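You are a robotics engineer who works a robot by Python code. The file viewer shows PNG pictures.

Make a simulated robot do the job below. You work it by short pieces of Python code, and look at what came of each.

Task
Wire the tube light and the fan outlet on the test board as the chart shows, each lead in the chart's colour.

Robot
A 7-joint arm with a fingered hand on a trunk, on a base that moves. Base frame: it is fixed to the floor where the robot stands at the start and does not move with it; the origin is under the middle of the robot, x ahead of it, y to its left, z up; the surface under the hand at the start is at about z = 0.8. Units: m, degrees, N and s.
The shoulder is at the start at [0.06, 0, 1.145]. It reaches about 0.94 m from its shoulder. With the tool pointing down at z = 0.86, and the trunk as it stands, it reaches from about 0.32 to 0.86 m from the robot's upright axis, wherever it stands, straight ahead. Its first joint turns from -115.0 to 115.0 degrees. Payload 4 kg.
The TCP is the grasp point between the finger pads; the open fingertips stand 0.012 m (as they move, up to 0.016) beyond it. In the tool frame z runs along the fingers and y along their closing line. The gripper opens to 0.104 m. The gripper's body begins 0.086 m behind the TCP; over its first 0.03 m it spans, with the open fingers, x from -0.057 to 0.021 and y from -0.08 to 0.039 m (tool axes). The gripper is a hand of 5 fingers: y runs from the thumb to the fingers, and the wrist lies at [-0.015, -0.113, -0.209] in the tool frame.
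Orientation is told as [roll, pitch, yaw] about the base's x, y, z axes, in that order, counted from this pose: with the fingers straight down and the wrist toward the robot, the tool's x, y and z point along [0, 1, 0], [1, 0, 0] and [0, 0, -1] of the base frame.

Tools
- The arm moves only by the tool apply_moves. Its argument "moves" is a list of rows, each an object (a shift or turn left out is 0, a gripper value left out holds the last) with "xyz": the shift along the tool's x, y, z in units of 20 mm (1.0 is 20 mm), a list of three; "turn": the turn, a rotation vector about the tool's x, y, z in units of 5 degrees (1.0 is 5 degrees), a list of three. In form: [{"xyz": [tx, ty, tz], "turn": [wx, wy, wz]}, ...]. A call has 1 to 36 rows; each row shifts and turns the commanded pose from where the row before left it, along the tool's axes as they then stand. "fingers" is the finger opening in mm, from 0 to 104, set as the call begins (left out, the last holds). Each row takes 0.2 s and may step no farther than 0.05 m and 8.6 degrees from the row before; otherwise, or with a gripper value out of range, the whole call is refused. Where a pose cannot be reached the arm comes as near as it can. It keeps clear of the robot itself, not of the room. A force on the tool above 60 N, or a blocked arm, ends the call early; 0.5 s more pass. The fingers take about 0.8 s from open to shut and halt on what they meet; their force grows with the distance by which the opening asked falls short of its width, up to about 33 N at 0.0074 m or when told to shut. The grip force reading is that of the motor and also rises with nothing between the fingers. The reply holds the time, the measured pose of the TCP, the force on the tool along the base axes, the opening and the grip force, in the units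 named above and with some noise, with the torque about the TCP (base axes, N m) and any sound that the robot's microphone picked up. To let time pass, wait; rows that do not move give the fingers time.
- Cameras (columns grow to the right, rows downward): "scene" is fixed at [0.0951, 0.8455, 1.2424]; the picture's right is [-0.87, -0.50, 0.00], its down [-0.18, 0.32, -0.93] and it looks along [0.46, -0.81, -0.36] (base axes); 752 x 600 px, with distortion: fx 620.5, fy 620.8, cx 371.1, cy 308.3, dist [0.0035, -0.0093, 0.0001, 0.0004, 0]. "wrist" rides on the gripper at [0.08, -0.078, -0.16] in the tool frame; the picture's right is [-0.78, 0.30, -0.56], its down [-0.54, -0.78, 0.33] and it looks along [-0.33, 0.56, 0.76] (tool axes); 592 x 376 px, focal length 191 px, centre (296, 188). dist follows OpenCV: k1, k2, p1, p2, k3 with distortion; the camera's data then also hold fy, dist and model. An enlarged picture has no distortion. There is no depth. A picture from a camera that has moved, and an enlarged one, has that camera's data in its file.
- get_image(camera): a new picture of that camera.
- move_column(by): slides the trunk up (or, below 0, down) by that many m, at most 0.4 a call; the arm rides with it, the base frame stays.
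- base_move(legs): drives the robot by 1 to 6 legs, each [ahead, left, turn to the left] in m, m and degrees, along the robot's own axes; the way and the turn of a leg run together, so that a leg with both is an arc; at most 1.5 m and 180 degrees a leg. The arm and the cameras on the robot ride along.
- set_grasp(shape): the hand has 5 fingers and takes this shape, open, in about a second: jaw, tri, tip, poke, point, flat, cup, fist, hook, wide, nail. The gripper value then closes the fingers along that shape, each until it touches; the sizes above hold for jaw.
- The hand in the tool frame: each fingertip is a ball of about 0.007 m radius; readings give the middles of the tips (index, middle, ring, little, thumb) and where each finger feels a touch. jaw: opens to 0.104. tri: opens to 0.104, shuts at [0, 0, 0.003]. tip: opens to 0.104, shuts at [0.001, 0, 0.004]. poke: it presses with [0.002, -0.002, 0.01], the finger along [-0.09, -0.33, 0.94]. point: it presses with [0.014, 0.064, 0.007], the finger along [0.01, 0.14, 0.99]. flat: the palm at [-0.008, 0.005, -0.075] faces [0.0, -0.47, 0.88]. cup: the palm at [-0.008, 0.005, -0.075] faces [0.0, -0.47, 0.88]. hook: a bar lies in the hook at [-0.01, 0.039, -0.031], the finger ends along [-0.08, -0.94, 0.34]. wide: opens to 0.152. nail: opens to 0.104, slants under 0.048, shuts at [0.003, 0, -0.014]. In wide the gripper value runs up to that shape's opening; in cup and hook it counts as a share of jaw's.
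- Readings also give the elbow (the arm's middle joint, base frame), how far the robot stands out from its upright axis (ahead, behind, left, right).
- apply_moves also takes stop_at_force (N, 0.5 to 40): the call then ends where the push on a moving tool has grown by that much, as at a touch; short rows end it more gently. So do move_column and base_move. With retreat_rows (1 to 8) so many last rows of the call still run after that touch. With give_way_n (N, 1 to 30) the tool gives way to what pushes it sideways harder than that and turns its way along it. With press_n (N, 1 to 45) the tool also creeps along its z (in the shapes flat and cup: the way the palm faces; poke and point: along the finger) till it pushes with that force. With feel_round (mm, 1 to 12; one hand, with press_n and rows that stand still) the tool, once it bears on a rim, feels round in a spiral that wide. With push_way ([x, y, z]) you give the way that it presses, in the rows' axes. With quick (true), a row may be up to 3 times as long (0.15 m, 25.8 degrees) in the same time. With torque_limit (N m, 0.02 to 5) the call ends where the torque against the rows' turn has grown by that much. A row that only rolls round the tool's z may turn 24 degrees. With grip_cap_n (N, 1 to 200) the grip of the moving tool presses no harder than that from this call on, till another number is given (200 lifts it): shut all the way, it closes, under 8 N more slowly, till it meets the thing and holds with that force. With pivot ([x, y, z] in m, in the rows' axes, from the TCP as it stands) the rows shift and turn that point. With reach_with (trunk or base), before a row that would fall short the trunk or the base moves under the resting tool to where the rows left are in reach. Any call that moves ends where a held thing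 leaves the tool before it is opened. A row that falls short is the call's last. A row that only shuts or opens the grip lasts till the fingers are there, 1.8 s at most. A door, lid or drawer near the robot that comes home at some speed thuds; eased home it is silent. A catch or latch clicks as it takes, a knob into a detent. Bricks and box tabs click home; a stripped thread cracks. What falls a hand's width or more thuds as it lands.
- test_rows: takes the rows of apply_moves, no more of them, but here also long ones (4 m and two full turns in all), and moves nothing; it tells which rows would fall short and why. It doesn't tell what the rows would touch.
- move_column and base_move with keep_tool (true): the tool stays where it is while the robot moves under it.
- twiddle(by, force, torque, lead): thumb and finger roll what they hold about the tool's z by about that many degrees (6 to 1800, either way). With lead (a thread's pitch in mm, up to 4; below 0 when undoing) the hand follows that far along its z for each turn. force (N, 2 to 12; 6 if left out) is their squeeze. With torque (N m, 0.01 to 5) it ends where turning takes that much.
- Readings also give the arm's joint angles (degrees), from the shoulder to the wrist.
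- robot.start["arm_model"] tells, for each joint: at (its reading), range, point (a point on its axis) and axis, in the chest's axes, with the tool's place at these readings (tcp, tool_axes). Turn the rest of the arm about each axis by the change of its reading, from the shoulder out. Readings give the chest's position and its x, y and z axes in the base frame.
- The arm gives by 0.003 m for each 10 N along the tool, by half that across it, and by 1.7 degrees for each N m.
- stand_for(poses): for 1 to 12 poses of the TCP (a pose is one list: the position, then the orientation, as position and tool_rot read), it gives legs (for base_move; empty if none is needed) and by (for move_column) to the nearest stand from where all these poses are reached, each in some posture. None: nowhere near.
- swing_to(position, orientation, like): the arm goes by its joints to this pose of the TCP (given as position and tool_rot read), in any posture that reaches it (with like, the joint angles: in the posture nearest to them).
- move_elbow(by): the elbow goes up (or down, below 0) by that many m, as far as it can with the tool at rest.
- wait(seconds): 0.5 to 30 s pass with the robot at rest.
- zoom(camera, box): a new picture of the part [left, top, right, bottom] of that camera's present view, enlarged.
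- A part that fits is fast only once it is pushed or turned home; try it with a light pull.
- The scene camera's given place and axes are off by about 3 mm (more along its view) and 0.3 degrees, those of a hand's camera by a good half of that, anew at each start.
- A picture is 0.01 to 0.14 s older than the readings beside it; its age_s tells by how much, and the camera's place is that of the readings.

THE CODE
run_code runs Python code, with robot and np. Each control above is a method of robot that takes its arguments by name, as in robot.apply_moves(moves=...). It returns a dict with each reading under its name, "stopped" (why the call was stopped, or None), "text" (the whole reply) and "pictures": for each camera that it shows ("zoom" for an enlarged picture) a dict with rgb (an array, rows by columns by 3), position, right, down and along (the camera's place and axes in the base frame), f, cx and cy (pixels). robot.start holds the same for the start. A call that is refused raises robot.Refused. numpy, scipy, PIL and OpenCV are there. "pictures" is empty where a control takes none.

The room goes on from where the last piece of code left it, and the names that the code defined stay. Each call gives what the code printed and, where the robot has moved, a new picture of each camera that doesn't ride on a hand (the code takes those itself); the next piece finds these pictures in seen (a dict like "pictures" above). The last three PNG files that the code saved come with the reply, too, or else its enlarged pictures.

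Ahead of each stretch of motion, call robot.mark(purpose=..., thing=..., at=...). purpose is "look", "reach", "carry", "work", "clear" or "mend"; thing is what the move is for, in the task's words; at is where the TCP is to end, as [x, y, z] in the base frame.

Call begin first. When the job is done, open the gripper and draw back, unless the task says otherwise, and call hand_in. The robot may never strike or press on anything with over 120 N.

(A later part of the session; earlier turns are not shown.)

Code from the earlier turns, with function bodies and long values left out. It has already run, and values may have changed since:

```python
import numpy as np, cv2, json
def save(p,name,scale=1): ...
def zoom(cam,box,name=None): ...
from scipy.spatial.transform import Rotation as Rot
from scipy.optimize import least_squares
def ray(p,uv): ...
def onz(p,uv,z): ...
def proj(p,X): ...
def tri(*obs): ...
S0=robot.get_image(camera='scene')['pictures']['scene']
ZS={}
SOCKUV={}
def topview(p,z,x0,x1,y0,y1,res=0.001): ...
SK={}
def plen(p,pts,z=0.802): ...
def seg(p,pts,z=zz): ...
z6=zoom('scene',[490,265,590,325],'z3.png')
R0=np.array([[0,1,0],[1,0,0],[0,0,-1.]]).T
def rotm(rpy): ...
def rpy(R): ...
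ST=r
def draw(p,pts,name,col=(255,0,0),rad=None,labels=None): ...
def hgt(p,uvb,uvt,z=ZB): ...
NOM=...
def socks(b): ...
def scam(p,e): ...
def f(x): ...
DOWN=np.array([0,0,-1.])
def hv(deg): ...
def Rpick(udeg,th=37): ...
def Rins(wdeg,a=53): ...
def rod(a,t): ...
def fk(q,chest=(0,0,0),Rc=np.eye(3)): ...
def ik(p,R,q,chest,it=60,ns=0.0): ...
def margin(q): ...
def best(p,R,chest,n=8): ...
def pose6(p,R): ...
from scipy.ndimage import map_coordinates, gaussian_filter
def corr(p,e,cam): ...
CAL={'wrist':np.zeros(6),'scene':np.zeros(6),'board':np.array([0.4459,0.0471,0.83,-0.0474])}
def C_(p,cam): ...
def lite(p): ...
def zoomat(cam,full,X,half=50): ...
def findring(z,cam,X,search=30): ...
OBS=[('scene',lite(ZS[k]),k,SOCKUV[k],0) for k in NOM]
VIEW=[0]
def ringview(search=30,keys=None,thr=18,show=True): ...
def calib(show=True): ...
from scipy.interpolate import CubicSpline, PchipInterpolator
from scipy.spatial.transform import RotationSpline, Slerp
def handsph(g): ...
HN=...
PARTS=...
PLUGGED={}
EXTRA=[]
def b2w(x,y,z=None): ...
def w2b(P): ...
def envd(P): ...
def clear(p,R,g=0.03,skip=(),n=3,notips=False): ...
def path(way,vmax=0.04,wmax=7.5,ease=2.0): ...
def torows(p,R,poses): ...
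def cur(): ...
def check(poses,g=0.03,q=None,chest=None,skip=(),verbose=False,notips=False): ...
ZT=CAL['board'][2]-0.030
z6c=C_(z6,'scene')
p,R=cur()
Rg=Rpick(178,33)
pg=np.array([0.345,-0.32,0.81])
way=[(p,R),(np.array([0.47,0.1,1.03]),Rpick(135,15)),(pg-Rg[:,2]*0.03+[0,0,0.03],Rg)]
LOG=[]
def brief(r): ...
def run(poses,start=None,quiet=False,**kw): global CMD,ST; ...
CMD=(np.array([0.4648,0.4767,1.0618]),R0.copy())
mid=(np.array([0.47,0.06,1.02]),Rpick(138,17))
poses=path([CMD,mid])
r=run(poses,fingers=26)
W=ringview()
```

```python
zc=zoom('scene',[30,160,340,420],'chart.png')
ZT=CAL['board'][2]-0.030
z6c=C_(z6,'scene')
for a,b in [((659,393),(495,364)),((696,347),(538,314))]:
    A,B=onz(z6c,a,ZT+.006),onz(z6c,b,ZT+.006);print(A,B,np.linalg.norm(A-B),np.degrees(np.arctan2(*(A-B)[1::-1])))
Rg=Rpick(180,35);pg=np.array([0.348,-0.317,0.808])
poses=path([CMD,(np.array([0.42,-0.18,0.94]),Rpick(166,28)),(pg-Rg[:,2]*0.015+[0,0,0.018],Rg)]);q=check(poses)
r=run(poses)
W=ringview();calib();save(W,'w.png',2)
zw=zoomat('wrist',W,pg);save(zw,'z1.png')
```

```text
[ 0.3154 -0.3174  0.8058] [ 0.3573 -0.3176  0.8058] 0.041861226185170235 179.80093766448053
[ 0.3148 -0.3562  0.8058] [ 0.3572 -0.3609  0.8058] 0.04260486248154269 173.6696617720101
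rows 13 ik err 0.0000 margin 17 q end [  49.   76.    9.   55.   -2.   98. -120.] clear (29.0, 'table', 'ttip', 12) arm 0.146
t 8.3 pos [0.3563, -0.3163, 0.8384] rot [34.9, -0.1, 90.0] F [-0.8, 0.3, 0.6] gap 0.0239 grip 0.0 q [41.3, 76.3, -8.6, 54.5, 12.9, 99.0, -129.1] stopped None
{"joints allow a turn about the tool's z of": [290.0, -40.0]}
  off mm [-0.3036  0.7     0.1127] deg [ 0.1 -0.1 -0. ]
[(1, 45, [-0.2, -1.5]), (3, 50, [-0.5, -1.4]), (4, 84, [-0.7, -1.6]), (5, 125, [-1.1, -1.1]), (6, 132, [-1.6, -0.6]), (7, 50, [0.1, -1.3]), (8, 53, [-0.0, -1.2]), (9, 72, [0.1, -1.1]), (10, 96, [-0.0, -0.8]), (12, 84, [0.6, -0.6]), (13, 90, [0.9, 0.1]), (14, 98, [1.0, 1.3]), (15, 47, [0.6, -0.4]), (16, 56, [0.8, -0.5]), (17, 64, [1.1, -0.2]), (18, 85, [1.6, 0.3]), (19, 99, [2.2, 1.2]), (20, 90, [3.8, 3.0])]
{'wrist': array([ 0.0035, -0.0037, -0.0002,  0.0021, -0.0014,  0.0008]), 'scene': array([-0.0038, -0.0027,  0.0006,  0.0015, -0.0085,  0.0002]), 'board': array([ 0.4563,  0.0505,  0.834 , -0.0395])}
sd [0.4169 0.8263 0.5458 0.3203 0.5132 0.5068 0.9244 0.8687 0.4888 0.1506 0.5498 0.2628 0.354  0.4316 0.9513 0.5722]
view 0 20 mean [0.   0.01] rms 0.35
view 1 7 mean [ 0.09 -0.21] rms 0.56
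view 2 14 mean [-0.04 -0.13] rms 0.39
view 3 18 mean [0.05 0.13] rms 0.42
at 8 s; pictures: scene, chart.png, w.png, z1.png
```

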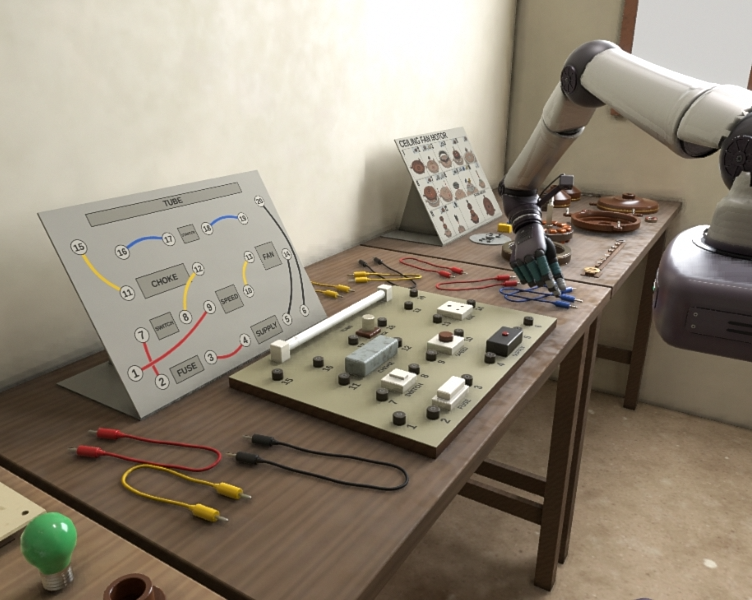

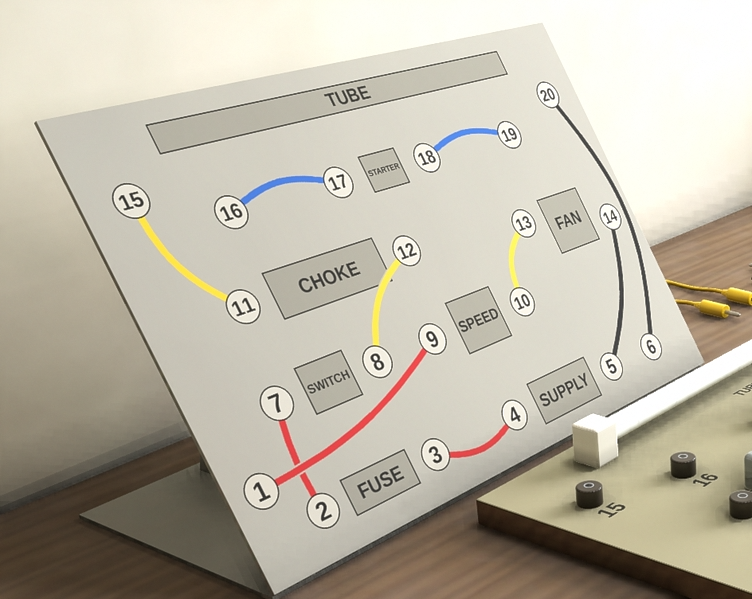

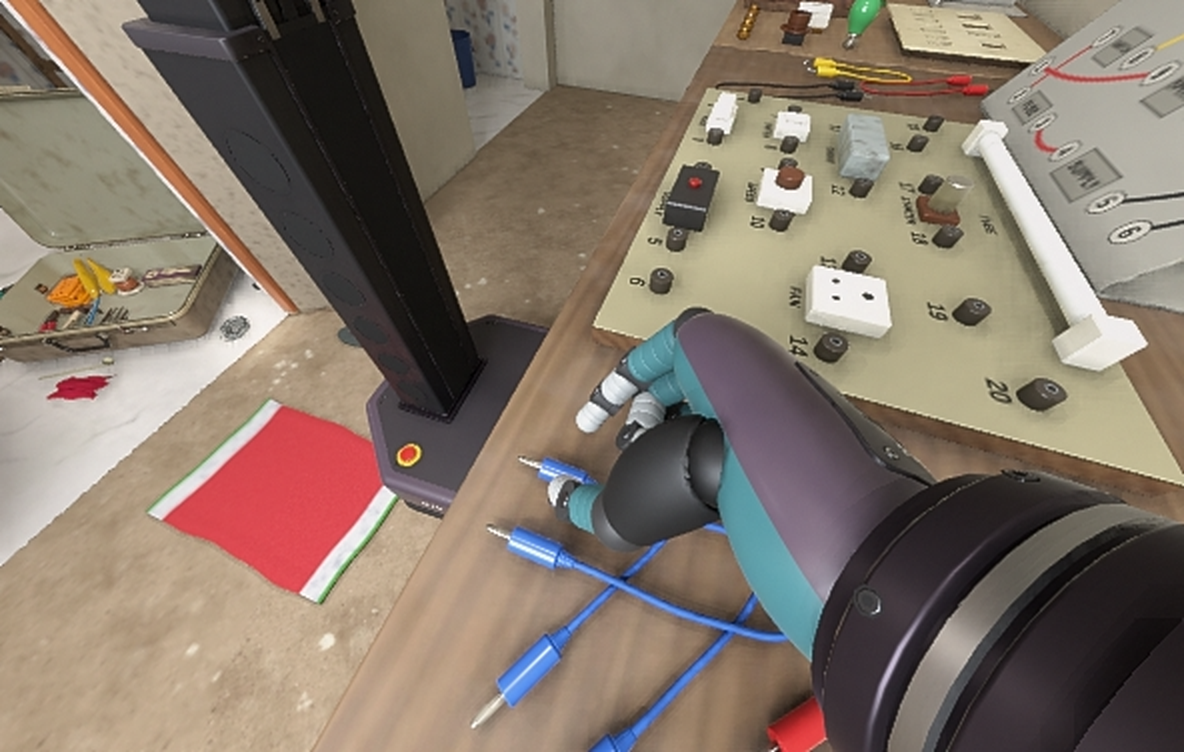

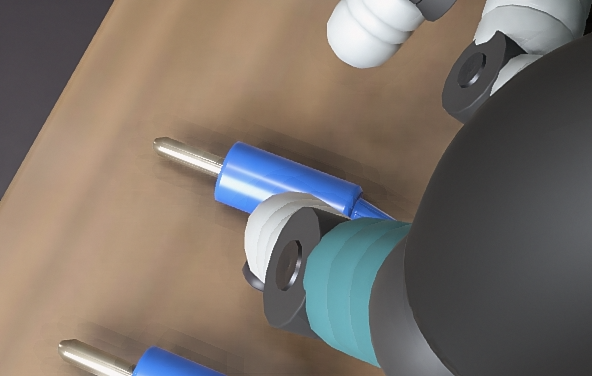

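```python
p,R=cur();print(ST['fingertips'])
print('cam in tool',R.T@(W['position']-p),R.T@W['right'],R.T@W['along'])
tips=[p+R@np.array(t) for t in ST['fingertips']]
zwc=C_(zw,'wrist')
print('raw',proj(zw,np.array(tips))[[0,4]],'cal',proj(zwc,np.array(tips))[[0,4]])
draw(zwc,tips,'z1.png',rad=0.007)
zs=zoomat('scene',S0,p);zsc=C_(zs,'scene');draw(zsc,tips,'z2.png',rad=0.007)
z6c=C_(z6,'scene')
print(tri((z6c,(659,393)),(zwc,(154,142))),tri((z6c,(696,347)),(zwc,(59,346))))
print(tri((z6,(659,393)),(zw,(154,142))))
```

```text
[[-0.0003, 0.0203, 0.004], [-0.0093, -0.0047, -0.0468], [-0.0246, -0.0072, -0.0561], [-0.0358, -0.0079, -0.0621], [-0.0004, -0.0208, 0.0021]]
cam in tool [ 0.0816 -0.0788 -0.1598] [-0.776   0.297  -0.5564] [-0.3329  0.5562  0.7614]
raw [[383.0744  18.1393]
 [315.9475 227.3568]] cal [[365.9841  40.5441]
 [296.582  252.3626]]
(array([ 0.3173, -0.3171,  0.8101]), array([0.0002, 0.0002])) (array([ 0.3168, -0.3574,  0.8095]), array([0., 0.]))
(array([ 0.3086, -0.3213,  0.8049]), array([0.006, 0.006]))
at 8 s; pictures: z1.png, z2.png
```

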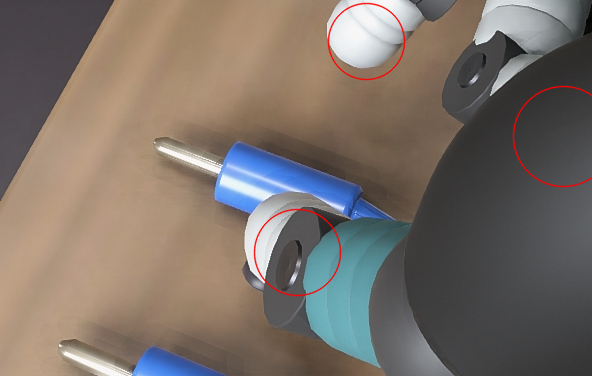

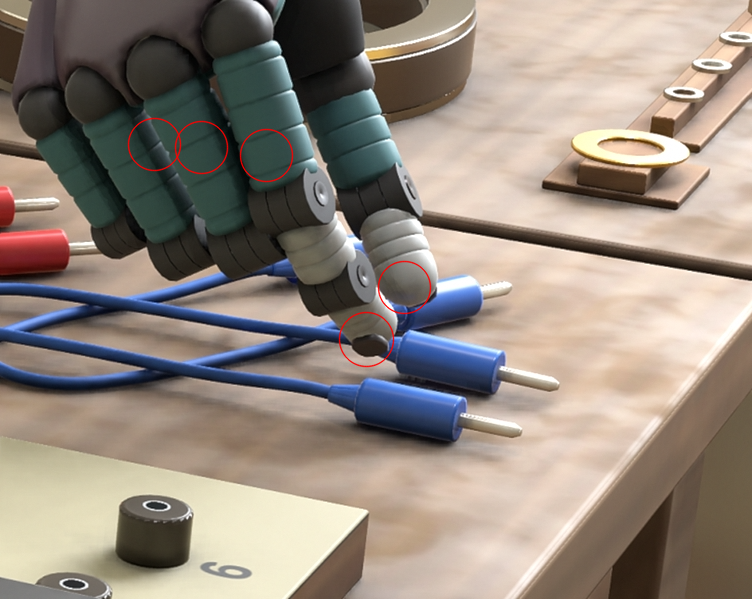

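```python
TIPOBS=[('wrist',lite(zw),(tips[0]+tips[4])/2,np.array([321.5,130.5]),6.0),('scene',lite(zs),(tips[0]+tips[4])/2,np.array([385,305.]),4.0)]
ZOBS=[]
def calib(show=True,sp=0.00015,sr=0.0004):
    views=sorted(set(o[4] for o in OBS if o[0]=='wrist'));vi={v:i for i,v in enumerate(views)}
    # per observation: camera frame, pixel ray data
    Cs=[];
    for c,p,k,uv,v in OBS:
        C=np.stack([p['right'],p['down'],p['along']],1);U,_,Vt=np.linalg.svd(C);Cs.append(U@Vt)
    Cs=np.array(Cs);Po=np.array([o[1]['position'] for o in OBS]);F=np.array([o[1]['f'] for o in OBS]);CC=np.array([[o[1]['cx'],o[1]['cy']] for o in OBS]);UV=np.array([o[3] for o in OBS])
    isw=np.array([o[0]=='wrist' for o in OBS]);idx=np.array([vi.get(o[4],0) for o in OBS]);N=np.array([NOM[o[2]] for o in OBS])/1000;sig=np.where(isw,0.4,0.2)
    def f(x):
        b=x[12:16];c,s=np.cos(b[3]),np.sin(b[3]);X=np.stack([b[0]+c*N[:,0]-s*N[:,1],b[1]+s*N[:,0]+c*N[:,1],np.full(len(N),b[2])],1)
        V=x[16:].reshape(-1,6);E=np.where(isw[:,None],x[:6]+V[idx],x[6:12])
        v=np.einsum('nij,ni->nj',Cs,X-Po)-E[:,:3];v=Rot.from_rotvec(E[:,3:]).inv().apply(v)
        r=((CC+F[:,None]*v[:,:2]/v[:,2:]-UV)/sig[:,None]).ravel()
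        e={'wrist':x[:6],'scene':x[6:12]}
        t=[(proj(corr(p,e[c],c),X)-uv)/s for c,p,X,uv,s in TIPOBS]
        return np.concatenate([r]+t+[x[:3]/0.003,x[3:6]/0.0035,x[6:9]/0.004,x[9:12]/0.005,[(x[14]-z)/s for z,s in ZOBS],(V[:,:3]/sp).ravel(),(V[:,3:]/sr).ravel()])
    r=least_squares(f,np.r_[CAL['wrist'],CAL['scene'],CAL['board'],np.zeros(6*len(views))],x_scale=0.001,loss='soft_l1',f_scale=2)
    CAL['wrist'],CAL['scene'],CAL['board']=r.x[:6],r.x[6:12],r.x[12:16]
    SK.update(socks(CAL['board']))
    if show:
        print({k:v for k,v in CAL.items()});print('sd',(np.sqrt(np.diag(np.linalg.inv(r.jac.T@r.jac)))*1000)[:16].round(2))
        print('views',(r.x[16:].reshape(-1,6)[-6:]*1000).round(2),'tips',r.fun[2*len(OBS):2*len(OBS)+2*len(TIPOBS)].round(1))
calib()
ZT=CAL['board'][2]-0.030
z6c=C_(z6,'scene');zwc=C_(zw,'wrist')
A,_=tri((z6c,(659,393)),(zwc,(154,142)));print(A,_,ZT)
PINCH=np.array([0,0,0.003])
pin=A-hv(180)*0.030;pin[2]=ZT+0.007
Rg=Rpick(180,35);pg=pin-Rg@PINCH;print(pg,clear(pg,Rg,0.024,notips=True))
poses=path([CMD,(pg+[0,0,0.006],Rg)],vmax=0.012)
r=run(poses)
r=run([(pg+[0,0,0.006-0.002*i],Rg) for i in range(1,6)],stop_at_force=2.5)
print(r['text'])
W=ringview(show=False);zw2=zoomat('wrist',W,pg);save(zw2,'z1.png');zs2=zoomat('scene',S0,pg);save(zs2,'z2.png')
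```

```text
{'wrist': array([ 0.0033, -0.0021,  0.0007,  0.0026, -0.0016,  0.0001]), 'scene': array([-0.0029, -0.0015,  0.0018,  0.0015, -0.0091, -0.    ]), 'board': array([ 0.4562,  0.0496,  0.8324, -0.0389])}
sd [0.41 0.77 0.61 0.43 0.73 0.86 1.22 0.75 0.5  0.1  0.92 0.38 0.35 0.49 0.84 0.99]
views [[-0.01 -0.03  0.05  0.55 -0.49 -0.13]
 [-0.01 -0.09 -0.19 -0.04 -0.05  0.4 ]
 [-0.    0.11  0.12 -0.42  0.47 -0.22]] tips [2.1 0.3 0.1 0.7]
[ 0.3174 -0.3179  0.8085] [0.0002 0.0002] 0.8024498276390326
[ 0.3491 -0.3179  0.8119] [(10.6, 'table', 'idip'), (52.6, 'board', 'ipip'), (96.3, 's14', 'lmcp')]
t 9.5 pos [0.3484, -0.3188, 0.8193] rot [34.7, -0.3, 89.9] F [-0.2, 0.2, 0.1] gap 0.0239 grip 0.1 q [41.2, 78.4, -9.9, 54.2, 13.8, 97.3, -130.3] stopped None
{"joints allow a turn about the tool's z of": [300.0, -50.0]}
  off mm [-0.7298 -0.9461  1.3927] deg [ 0.3 -0.3 -0.1]
t 11.1 pos [0.349, -0.3195, 0.8126] rot [34.7, -0.2, 89.9] F [0.4, 0.2, 0.6] gap 0.0256 grip 0.0 q [41.3, 79.3, -9.8, 53.6, 13.7, 97.1, -130.2] stopped stopped in row 5: the force on the tool changed by as much as was asked; the commanded pose now lies on the row's line, as far along as the tool got
{"joints allow a turn about the tool's z of": [300.0, -50.0], 'stopped in row 5': "the force on the tool changed by as much as was asked; the commanded pose now lies on the row's line, as far along as the tool got"}
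  off mm [-0.1298 -1.6461  4.6927] deg [ 0.2 -0.3 -0.1]
t: 11.1
position: [0.349, -0.3195, 0.8126]
tool_rot: [34.7, -0.2, 89.9]
wrist_force: [0.4, 0.2, 0.6]
wrist_torque: [0.02, 0.0, 0.02]
finger_gap: 0.0256
grasp_force: 0.0
shape: tip
fingertips: [[-0.0003, 0.0203, 0.004], [-0.0093, -0.0047, -0.0468], [-0.0246, -0.0072, -0.0561], [-0.0358, -0.0079, -0.0621], [-0.0004, -0.0208, 0.0021]]
joint angles: [41.3, 79.3, -9.8, 53.6, 13.7, 97.1, -130.2]
elbow: [0.3197, -0.2267, 1.2117]
joints allow a turn about the tool's z of: [300.0, -50.0]
trunk travel left (down, up): [-0.726, 0.264]
robot x, y, heading: [0.0004, 0.0027, 0.2]
stands out: [0.544, 0.276, 0.276, 0.499]
chest position: [0.0017, -0.0008, 1.1454]
chest axes: [[1.0, 0.0, -0.0016], [0.0, 1.0, 0.0009], [0.0016, -0.0009, 1.0]]
stopped in row 5: the force on the tool changed by as much as was asked; the commanded pose now lies on the row's line, as far along as the tool got
at 11 s; pictures: scene, z1.png, z2.png
```

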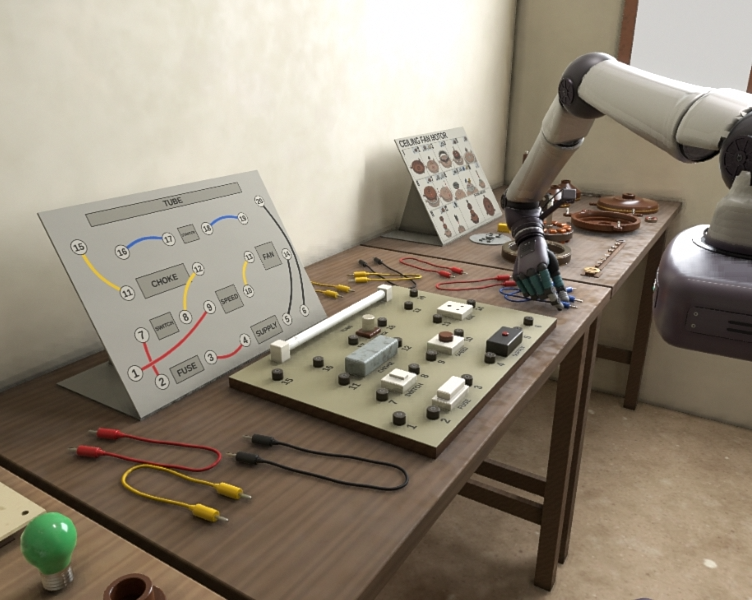

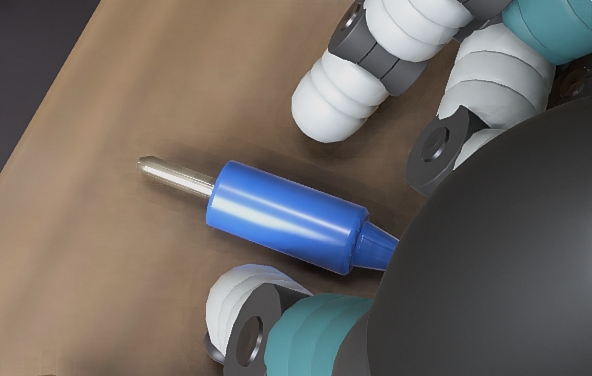

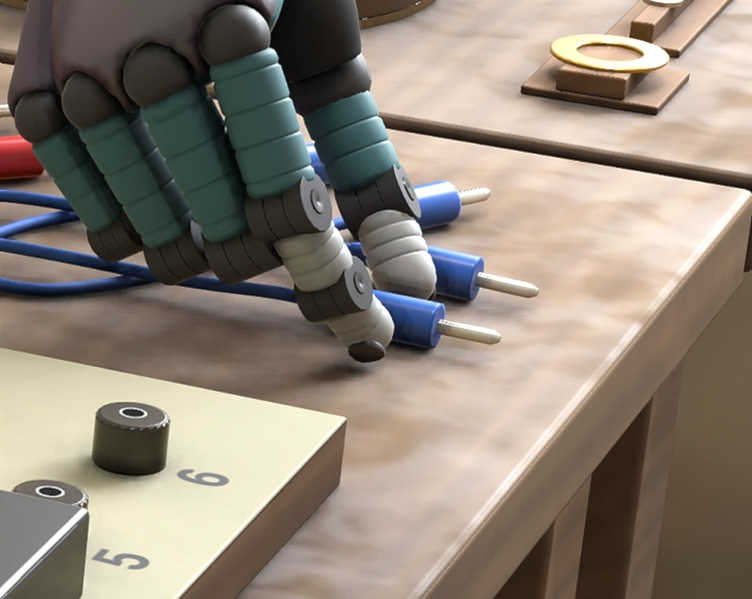

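```python
ZOBS.append((0.8324,0.0007))
r=run([CMD],fingers=0)
print(r['text'])
W=robot.get_image(camera='wrist')['pictures']['wrist'];zw2=zoomat('wrist',W,pg);save(zw2,'z1.png');zs2=zoomat('scene',S0,pg);save(zs2,'z2.png')
```

```text
t 12.6 pos [0.349, -0.3187, 0.8164] rot [34.9, -0.1, 89.9] F [0.6, 0.7, 8.2] gap 0.006 grip 31.3 q [41.3, 79.1, -9.8, 53.5, 13.7, 97.4, -130.2] stopped None
{'mean force': [0.1, -0.1, 1.94], 'touch': [[-0.0017, 0.0037, 0.0051], None, None, None, [0.0002, -0.0018, 0.0055]], "joints allow a turn about the tool's z of": [300.0, -50.0]}
  off mm [0.  0.8 3.8] deg [-0.1  0.2  0. ]
t: 12.6
position: [0.349, -0.3187, 0.8164]
tool_rot: [34.9, -0.1, 89.9]
wrist_force: [0.6, 0.7, 8.2]
mean force: [0.1, -0.1, 1.94]
wrist_torque: [0.04, -0.04, -0.04]
finger_gap: 0.006
grasp_force: 31.3
shape: tip
fingertips: [[0.0018, 0.0053, 0.0025], [-0.0087, -0.0039, -0.0499], [-0.0242, -0.007, -0.0589], [-0.036, -0.0072, -0.0641], [0.0018, -0.0041, 0.0008]]
touch: [[-0.0017, 0.0037, 0.0051], -, -, -, [0.0002, -0.0018, 0.0055]]
joint angles: [41.3, 79.1, -9.8, 53.5, 13.7, 97.4, -130.2]
elbow: [0.318, -0.2254, 1.2128]
joints allow a turn about the tool's z of: [300.0, -50.0]
trunk travel left (down, up): [-0.726, 0.264]
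robot x, y, heading: [0.0004, 0.0027, 0.2]
stands out: [0.545, 0.276, 0.276, 0.499]
chest position: [0.0013, -0.0005, 1.1456]
chest axes: [[1.0, 0.0, -0.0012], [0.0, 1.0, 0.0006], [0.0012, -0.0006, 1.0]]
at 13 s; pictures: scene, z1.png, z2.png
```

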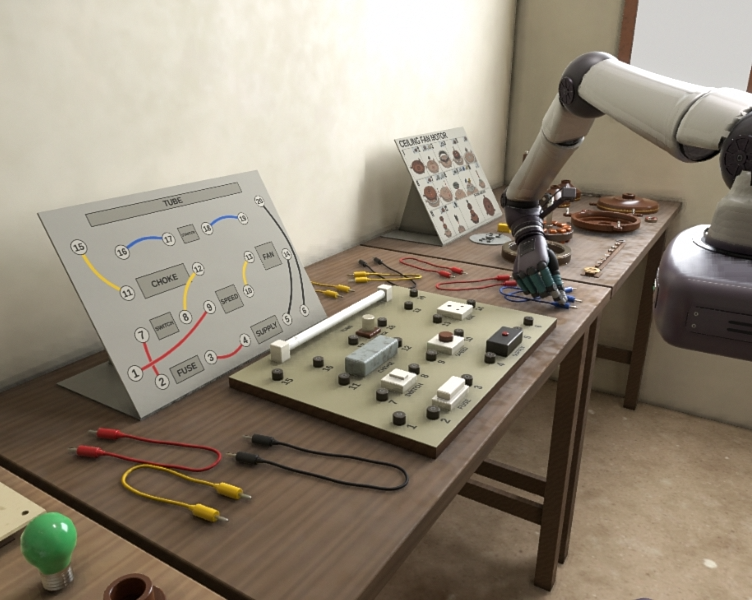

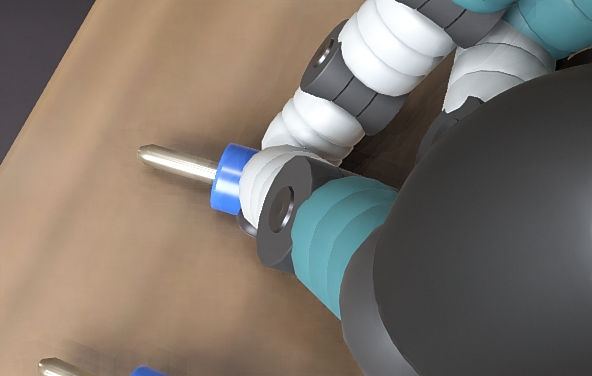

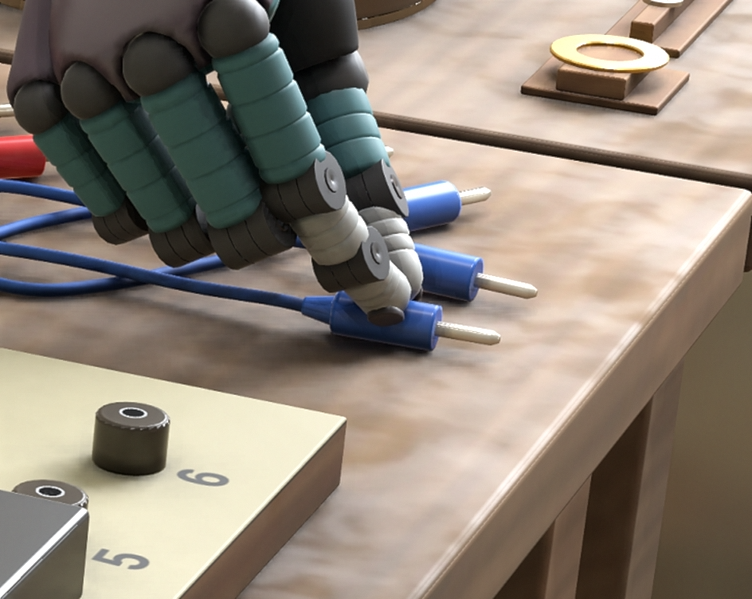

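```python
def Rpick(udeg,th=35,roll=3.0):
    u=hv(udeg);t=np.radians(th);z=DOWN*np.cos(t)+u*np.sin(t);x=u*np.cos(t)-DOWN*np.sin(t)
    R=np.stack([x,np.cross(z,x),z],1)
    Rr=rod(u,np.radians(roll))
    if (Rr@R)[2,1]<0: Rr=Rr.T
    return Rr@R
robot.mark(purpose='mend',thing='first plug of the blue lead for 16-17',at=[0.349,-0.318,0.81])
Rg=Rpick(180,35);pg=np.array([0.349,-0.3178,0.8118])
r=run([(pg+[0,0,0.002],Rg)]*2,fingers=22)
r=run([(pg+[0,0,-0.0005],Rg),(pg+[0,0,-0.0025],Rg),(pg+[0,0,-0.0025],Rg),(pg+[0,0,-0.0025],Rg)])
print(r['fingertips'])
W=robot.get_image(camera='wrist')['pictures']['wrist'];zw2=zoomat('wrist',W,pg);save(zw2,'z1.png');zs2=zoomat('scene',S0,pg);save(zs2,'z2.png')
```

```text
t 13.9 pos [0.348, -0.3168, 0.8129] rot [35.2, -2.6, 90.0] F [-0.7, 0.5, -0.2] gap 0.022 grip 0.0 q [42.0, 80.6, -9.2, 51.5, 13.9, 99.9, -130.7] stopped None
{"joints allow a turn about the tool's z of": [280.0, -30.0]}
  off mm [-1.   1.  -0.9] deg [-0.4   0.2   0.01]
t 15.4 pos [0.3495, -0.3172, 0.8129] rot [35.2, -2.2, 90.1] F [1.0, -0.8, 6.0] gap 0.0211 grip 0.0 q [41.9, 80.8, -9.1, 51.2, 13.9, 99.7, -130.6] stopped None
{'mean force': [2.1, -0.67, 6.21], 'touch': [None, None, None, None, [-0.0034, -0.02, 0.0122]], "joints allow a turn about the tool's z of": [280.0, -30.0]}
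  off mm [0.5 0.6 3.6] deg [-0.8   0.2   0.11]
[[-0.0003, 0.0174, 0.0038], [-0.0092, -0.003, -0.0477], [-0.0247, -0.0069, -0.0563], [-0.0368, -0.0082, -0.0618], [0.0011, -0.0185, 0.0031]]
at 15 s; pictures: scene, z1.png, z2.png
```

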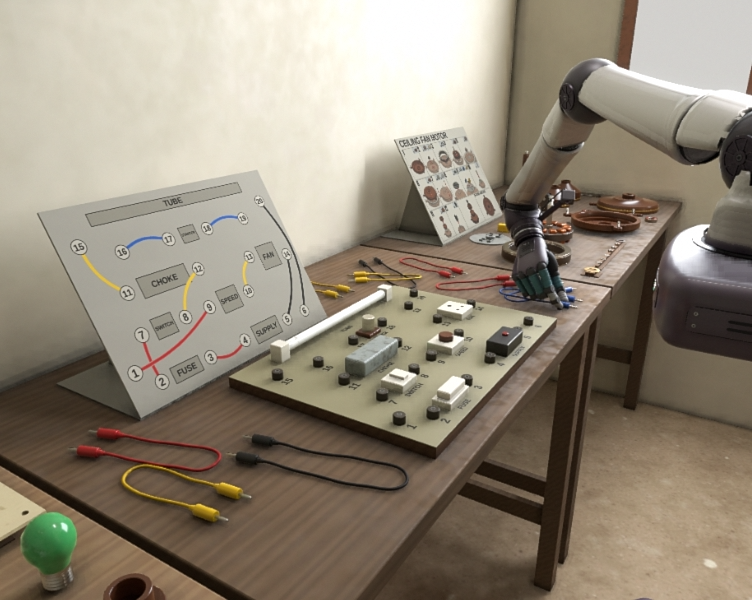

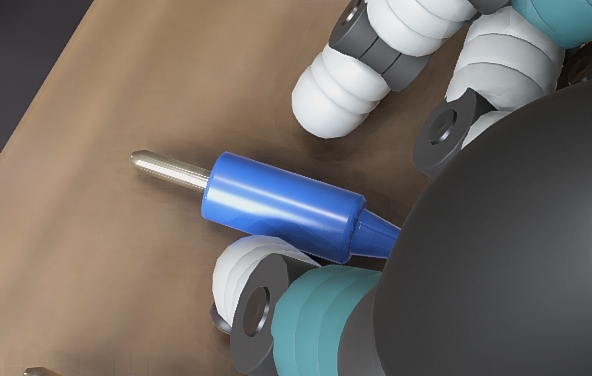

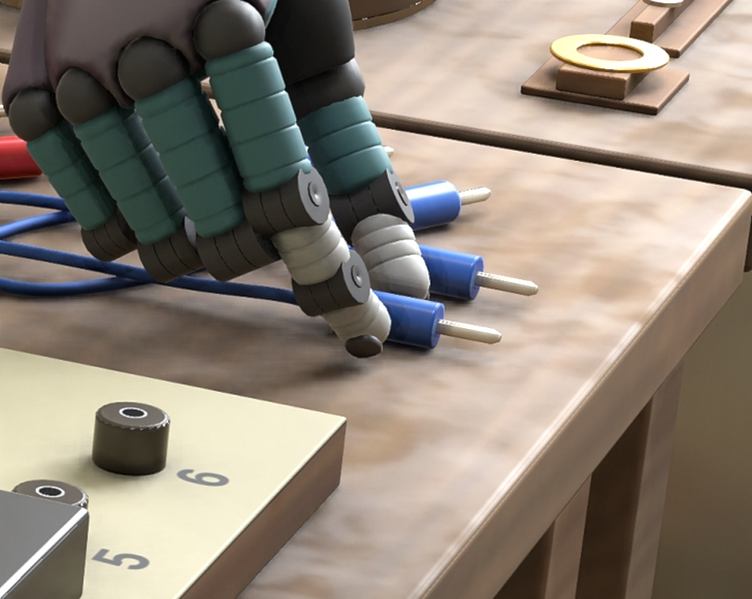

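```python
for i in range(3):
    r=robot.wait(seconds=0.5);ST=r;p,R=cur()
    t=r['touch'][4];print(r['position'],r['tool_rot'],r['mean force'] if 'mean force' in r else r['wrist_force'],r['touch'],r['fingertips'][0],r['fingertips'][4],p+R@np.array(t))
W=robot.get_image(camera='wrist')['pictures']['wrist']
zs2=zoomat('scene',S0,pg,half=25);zw2=zoomat('wrist',W,pg,half=35)
tips=[p+R@np.array(r['fingertips'][i]) for i in(0,4)]
draw(C_(zs2,'scene'),tips,'z1.png',rad=0.007);draw(C_(zw2,'wrist'),tips,'z2.png',rad=0.007)
```

```text
[0.3493, -0.3172, 0.8128] [35.2, -2.2, 90.1] [1.53, -0.91, 7.2] [None, None, None, None, [-0.004, -0.0198, 0.0111]] [-0.0003, 0.0174, 0.0038] [0.0011, -0.0185, 0.0031] [ 0.3462 -0.3366  0.8007]
[0.3491, -0.317, 0.8129] [35.2, -2.2, 90.1] [0.56, -0.4, 7.63] [None, None, None, None, [-0.0049, -0.0201, 0.0113]] [-0.0003, 0.0174, 0.0038] [0.0011, -0.0185, 0.0031] [ 0.3466 -0.3366  0.8001]
[0.3479, -0.3165, 0.8134] [35.3, -2.2, 90.0] [0.94, 0.0, 7.39] [None, None, None, None, [-0.0054, -0.0214, 0.0112]] [-0.0003, 0.0174, 0.0038] [-0.0003, -0.0195, 0.0031] [ 0.3458 -0.3374  0.8003]
at 17 s; pictures: scene, z1.png, z2.png
```

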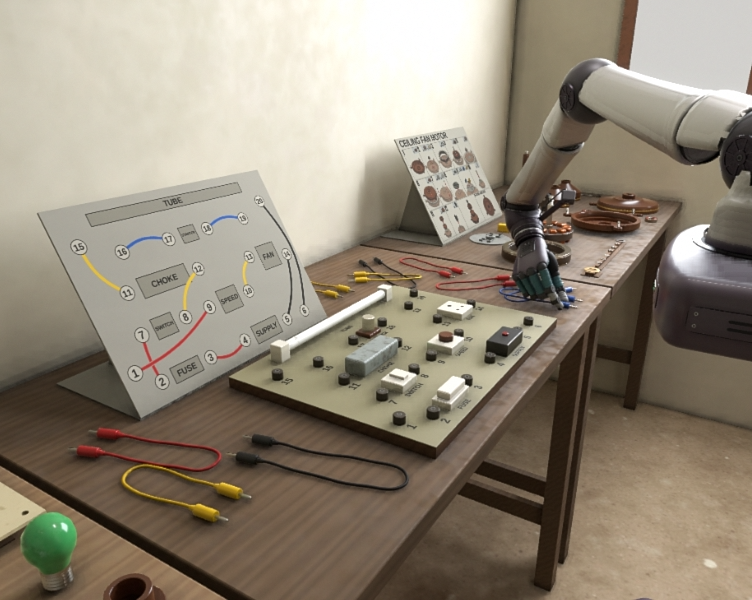

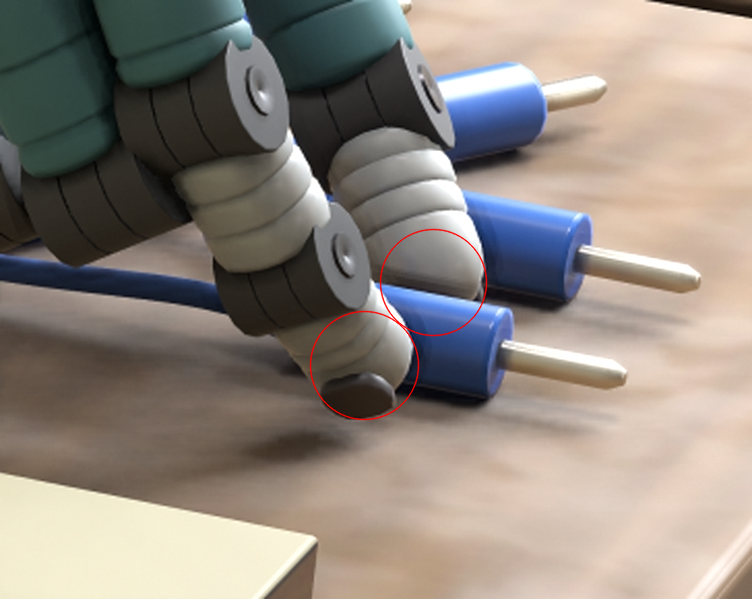

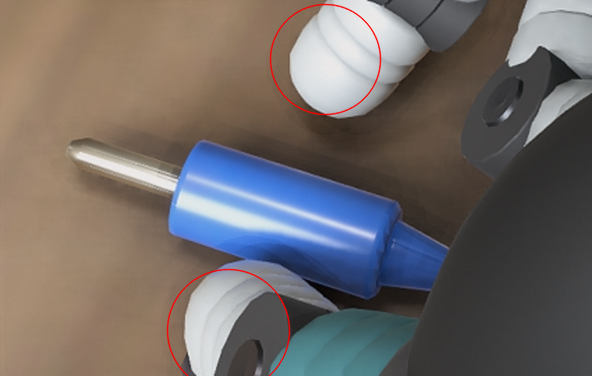

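```python
ZOBS[:]=[(0.8305,0.0004)];calib();ZT=CAL['board'][2]-0.030
def Rpick(udeg,th=35,roll=3.5):
    u=hv(udeg);t=np.radians(th);z=DOWN*np.cos(t)+u*np.sin(t);x=u*np.cos(t)-DOWN*np.sin(t)
    R=np.stack([x,np.cross(z,x),z],1)
    Rr=rod(u,np.radians(abs(roll)))
    if ((Rr@R)[2,1]>0)==(roll>0): Rr=Rr.T   # roll>0: index side down
    return Rr@R
Rg=Rpick(180,35,3.5);pg=np.array([0.349,-0.3172,0.8112])
r=run([(pg+[0,0,0.001],Rpick(180,35,0.3)),(pg+[0,0,0.0],Rg),(pg+[0,0,-0.002],Rg),(pg+[0,0,-0.002],Rg),(pg+[0,0,-0.002],Rg)])
print(r['fingertips'])
p,R=cur()
print([p+R@np.array(t) for t in r.get('touch',[]) if t is not None])
W=robot.get_image(camera='wrist')['pictures']['wrist']
zs2=zoomat('scene',S0,pg,half=25);zw2=zoomat('wrist',W,pg,half=35)
tips=[p+R@np.array(r['fingertips'][i]) for i in(0,4)]
draw(C_(zs2,'scene'),tips,'z1.png',rad=0.007);draw(C_(zw2,'wrist'),tips,'z2.png',rad=0.007)
```

```text
{'wrist': array([ 0.0026, -0.0015,  0.0018,  0.0024, -0.002 , -0.    ]), 'scene': array([-0.0023,  0.0001,  0.0023,  0.0015, -0.0094, -0.0002]), 'board': array([ 0.4559,  0.0496,  0.8307, -0.0386])}
sd [0.32 0.51 0.36 0.31 0.68 0.83 1.15 0.37 0.34 0.1  0.91 0.37 0.3  0.42 0.38 0.97]
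views [[-0.05 -0.    0.04  0.4  -0.71 -0.08]
 [ 0.03  0.05 -0.01 -0.12 -0.01  0.27]
 [ 0.39  0.42  0.29 -0.44  0.85 -0.14]
 [-0.42 -1.39 -0.35  0.17 -0.12 -0.03]] tips [ 2.8 -0.1  0.1 -0.8]
t 18.6 pos [0.3488, -0.3167, 0.8117] rot [35.3, 3.1, 90.0] F [-0.1, 0.8, 2.4] gap 0.0231 grip 0.0 q [39.9, 77.7, -10.3, 56.5, 13.2, 93.5, -128.4] stopped None
{'mean force': [-1.06, 1.58, 7.54], 'touch': [[-0.0044, 0.0148, 0.0104], None, None, None, None], "joints allow a turn about the tool's z of": [300.0, -60.0]}
  off mm [-0.2  0.5  2.5] deg [ 0.4   0.3  -0.02]
[[0.001, 0.015, 0.0035], [-0.0088, -0.0028, -0.048], [-0.0247, -0.0069, -0.0563], [-0.0357, -0.0084, -0.0626], [-0.001, -0.0155, 0.0022]]
[array([ 0.3464, -0.3025,  0.7999])]
at 19 s; pictures: scene, z1.png, z2.png
```

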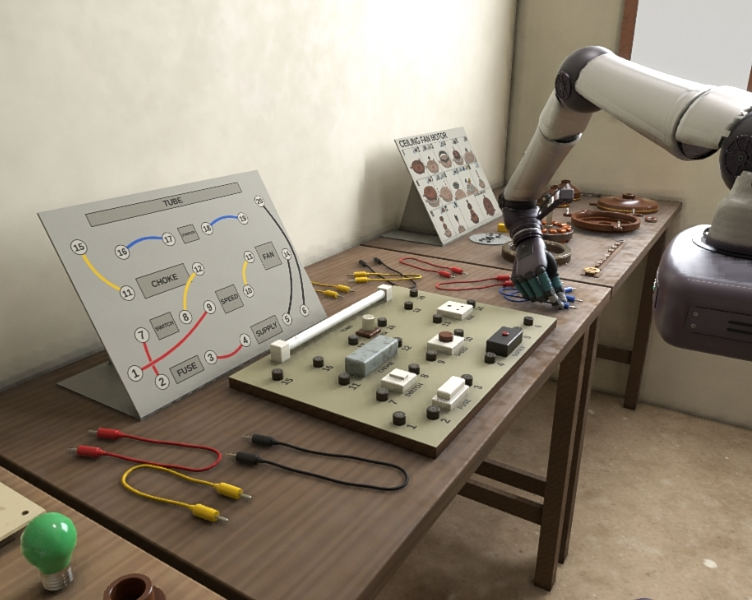

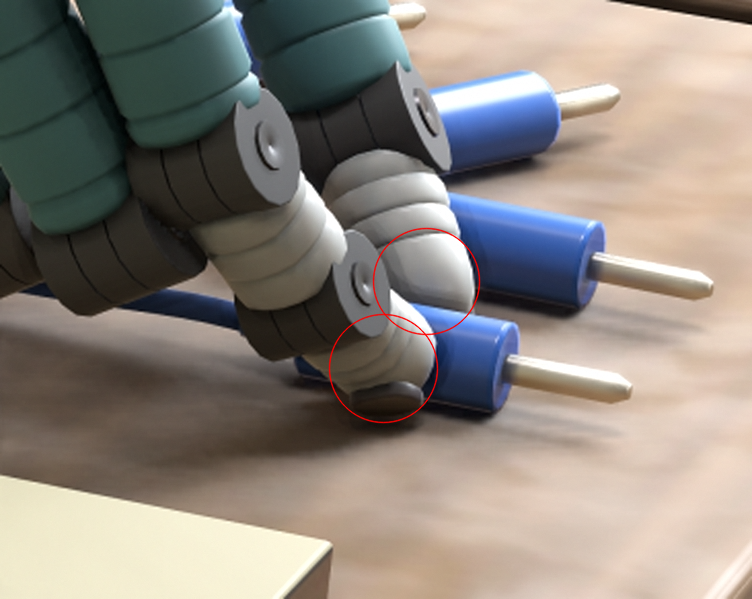

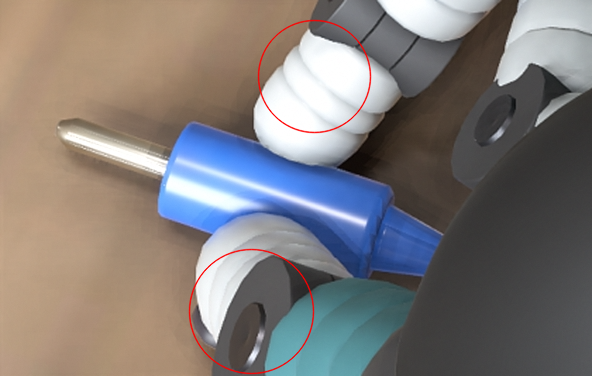

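```python
Rg=Rpick(180,35,2.0);pg=np.array([0.349,-0.3172,0.8100])
r=run([(pg,Rg)]*5,fingers=0,grip_cap_n=6)
print(r['fingertips'])
def look(X=None,hs=25,hw=35):
    global W,zs2,zw2
    p,R=cur();X=p if X is None else X
    W=robot.get_image(camera='wrist')['pictures']['wrist']
    zs2=zoomat('scene',S0,X,half=hs);zw2=zoomat('wrist',W,X,half=hw)
    if zs2 is not None: save(zs2,'z1.png')
    if zw2 is not None: save(zw2,'z2.png')
look()
```

```text
t 20.9 pos [0.3488, -0.3168, 0.8119] rot [35.3, 2.3, 90.1] F [0.4, 1.2, 3.4] gap 0.0052 grip 5.7 q [40.2, 78.1, -10.1, 55.8, 13.2, 94.5, -128.8] stopped None
{'mean force': [0.4, 0.93, 3.94], 'touch': [[0.0004, 0.0046, 0.0062], None, None, None, [-0.0009, -0.0056, 0.0034]], "joints allow a turn about the tool's z of": [300.0, -60.0]}
  off mm [-0.2  0.4  1.9] deg [-0.3   0.3   0.09]
[[0.001, 0.0086, 0.0041], [-0.0079, -0.0033, -0.0538], [-0.0254, -0.0065, -0.0619], [-0.036, -0.0065, -0.0684], [-0.001, -0.0126, 0.0035]]
at 21 s; pictures: scene, z1.png, z2.png
```

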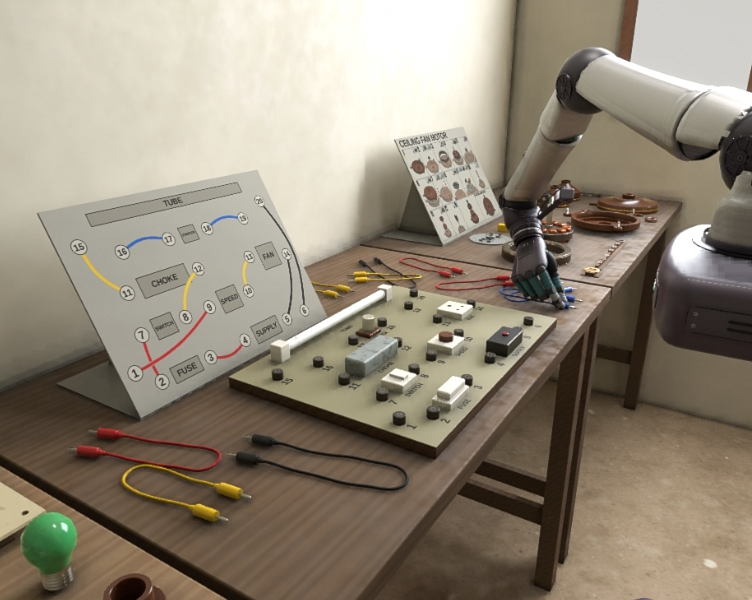

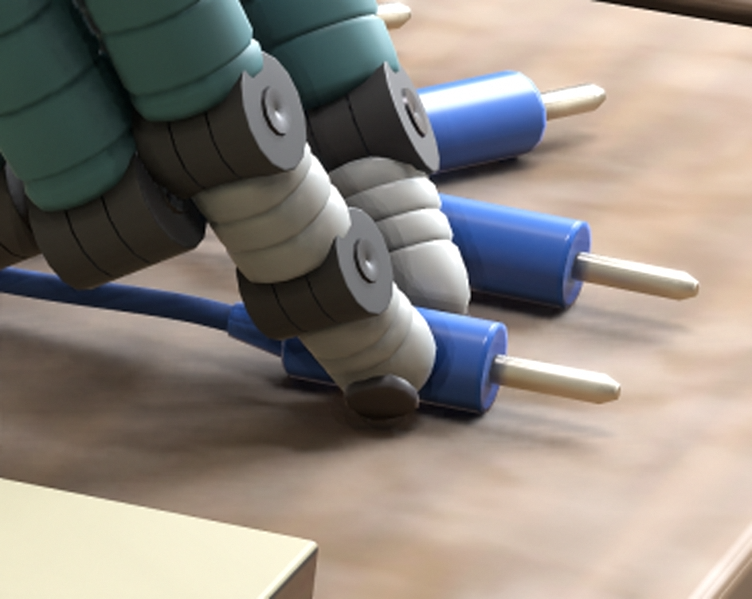

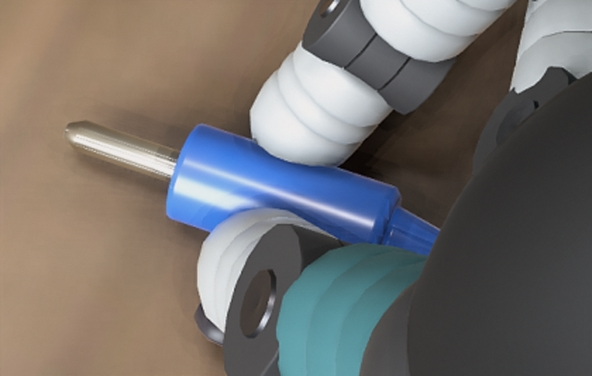

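```python
robot.mark(purpose='carry',thing='first plug of the blue lead, to socket 17',at=[0.59,0.06,0.86])
r=run([(pg+[0,0,z],Rg) for z in(0.003,0.009,0.017,0.027,0.037,0.043)])
print(r['fingertips']);look()
```

```text
t 22.6 pos [0.3479, -0.3167, 0.8531] rot [35.3, 2.3, 90.2] F [-0.5, -1.3, -0.2] gap 0.0033 grip 2.8 q [40.1, 72.7, -10.0, 59.1, 12.4, 96.6, -128.7] stopped None
{'touch': [[-0.0008, 0.004, 0.0063], None, None, None, [-0.0023, -0.0054, 0.0048]], "joints allow a turn about the tool's z of": [300.0, -60.0]}
  off mm [-1.1  0.5  0.1] deg [-0.3   0.3   0.19]
[[0.0011, 0.0088, 0.0049], [-0.0079, -0.0033, -0.0538], [-0.0246, -0.0057, -0.0612], [-0.0374, -0.0078, -0.0671], [-0.001, -0.0126, 0.0035]]
at 23 s; pictures: scene, z1.png, z2.png
```

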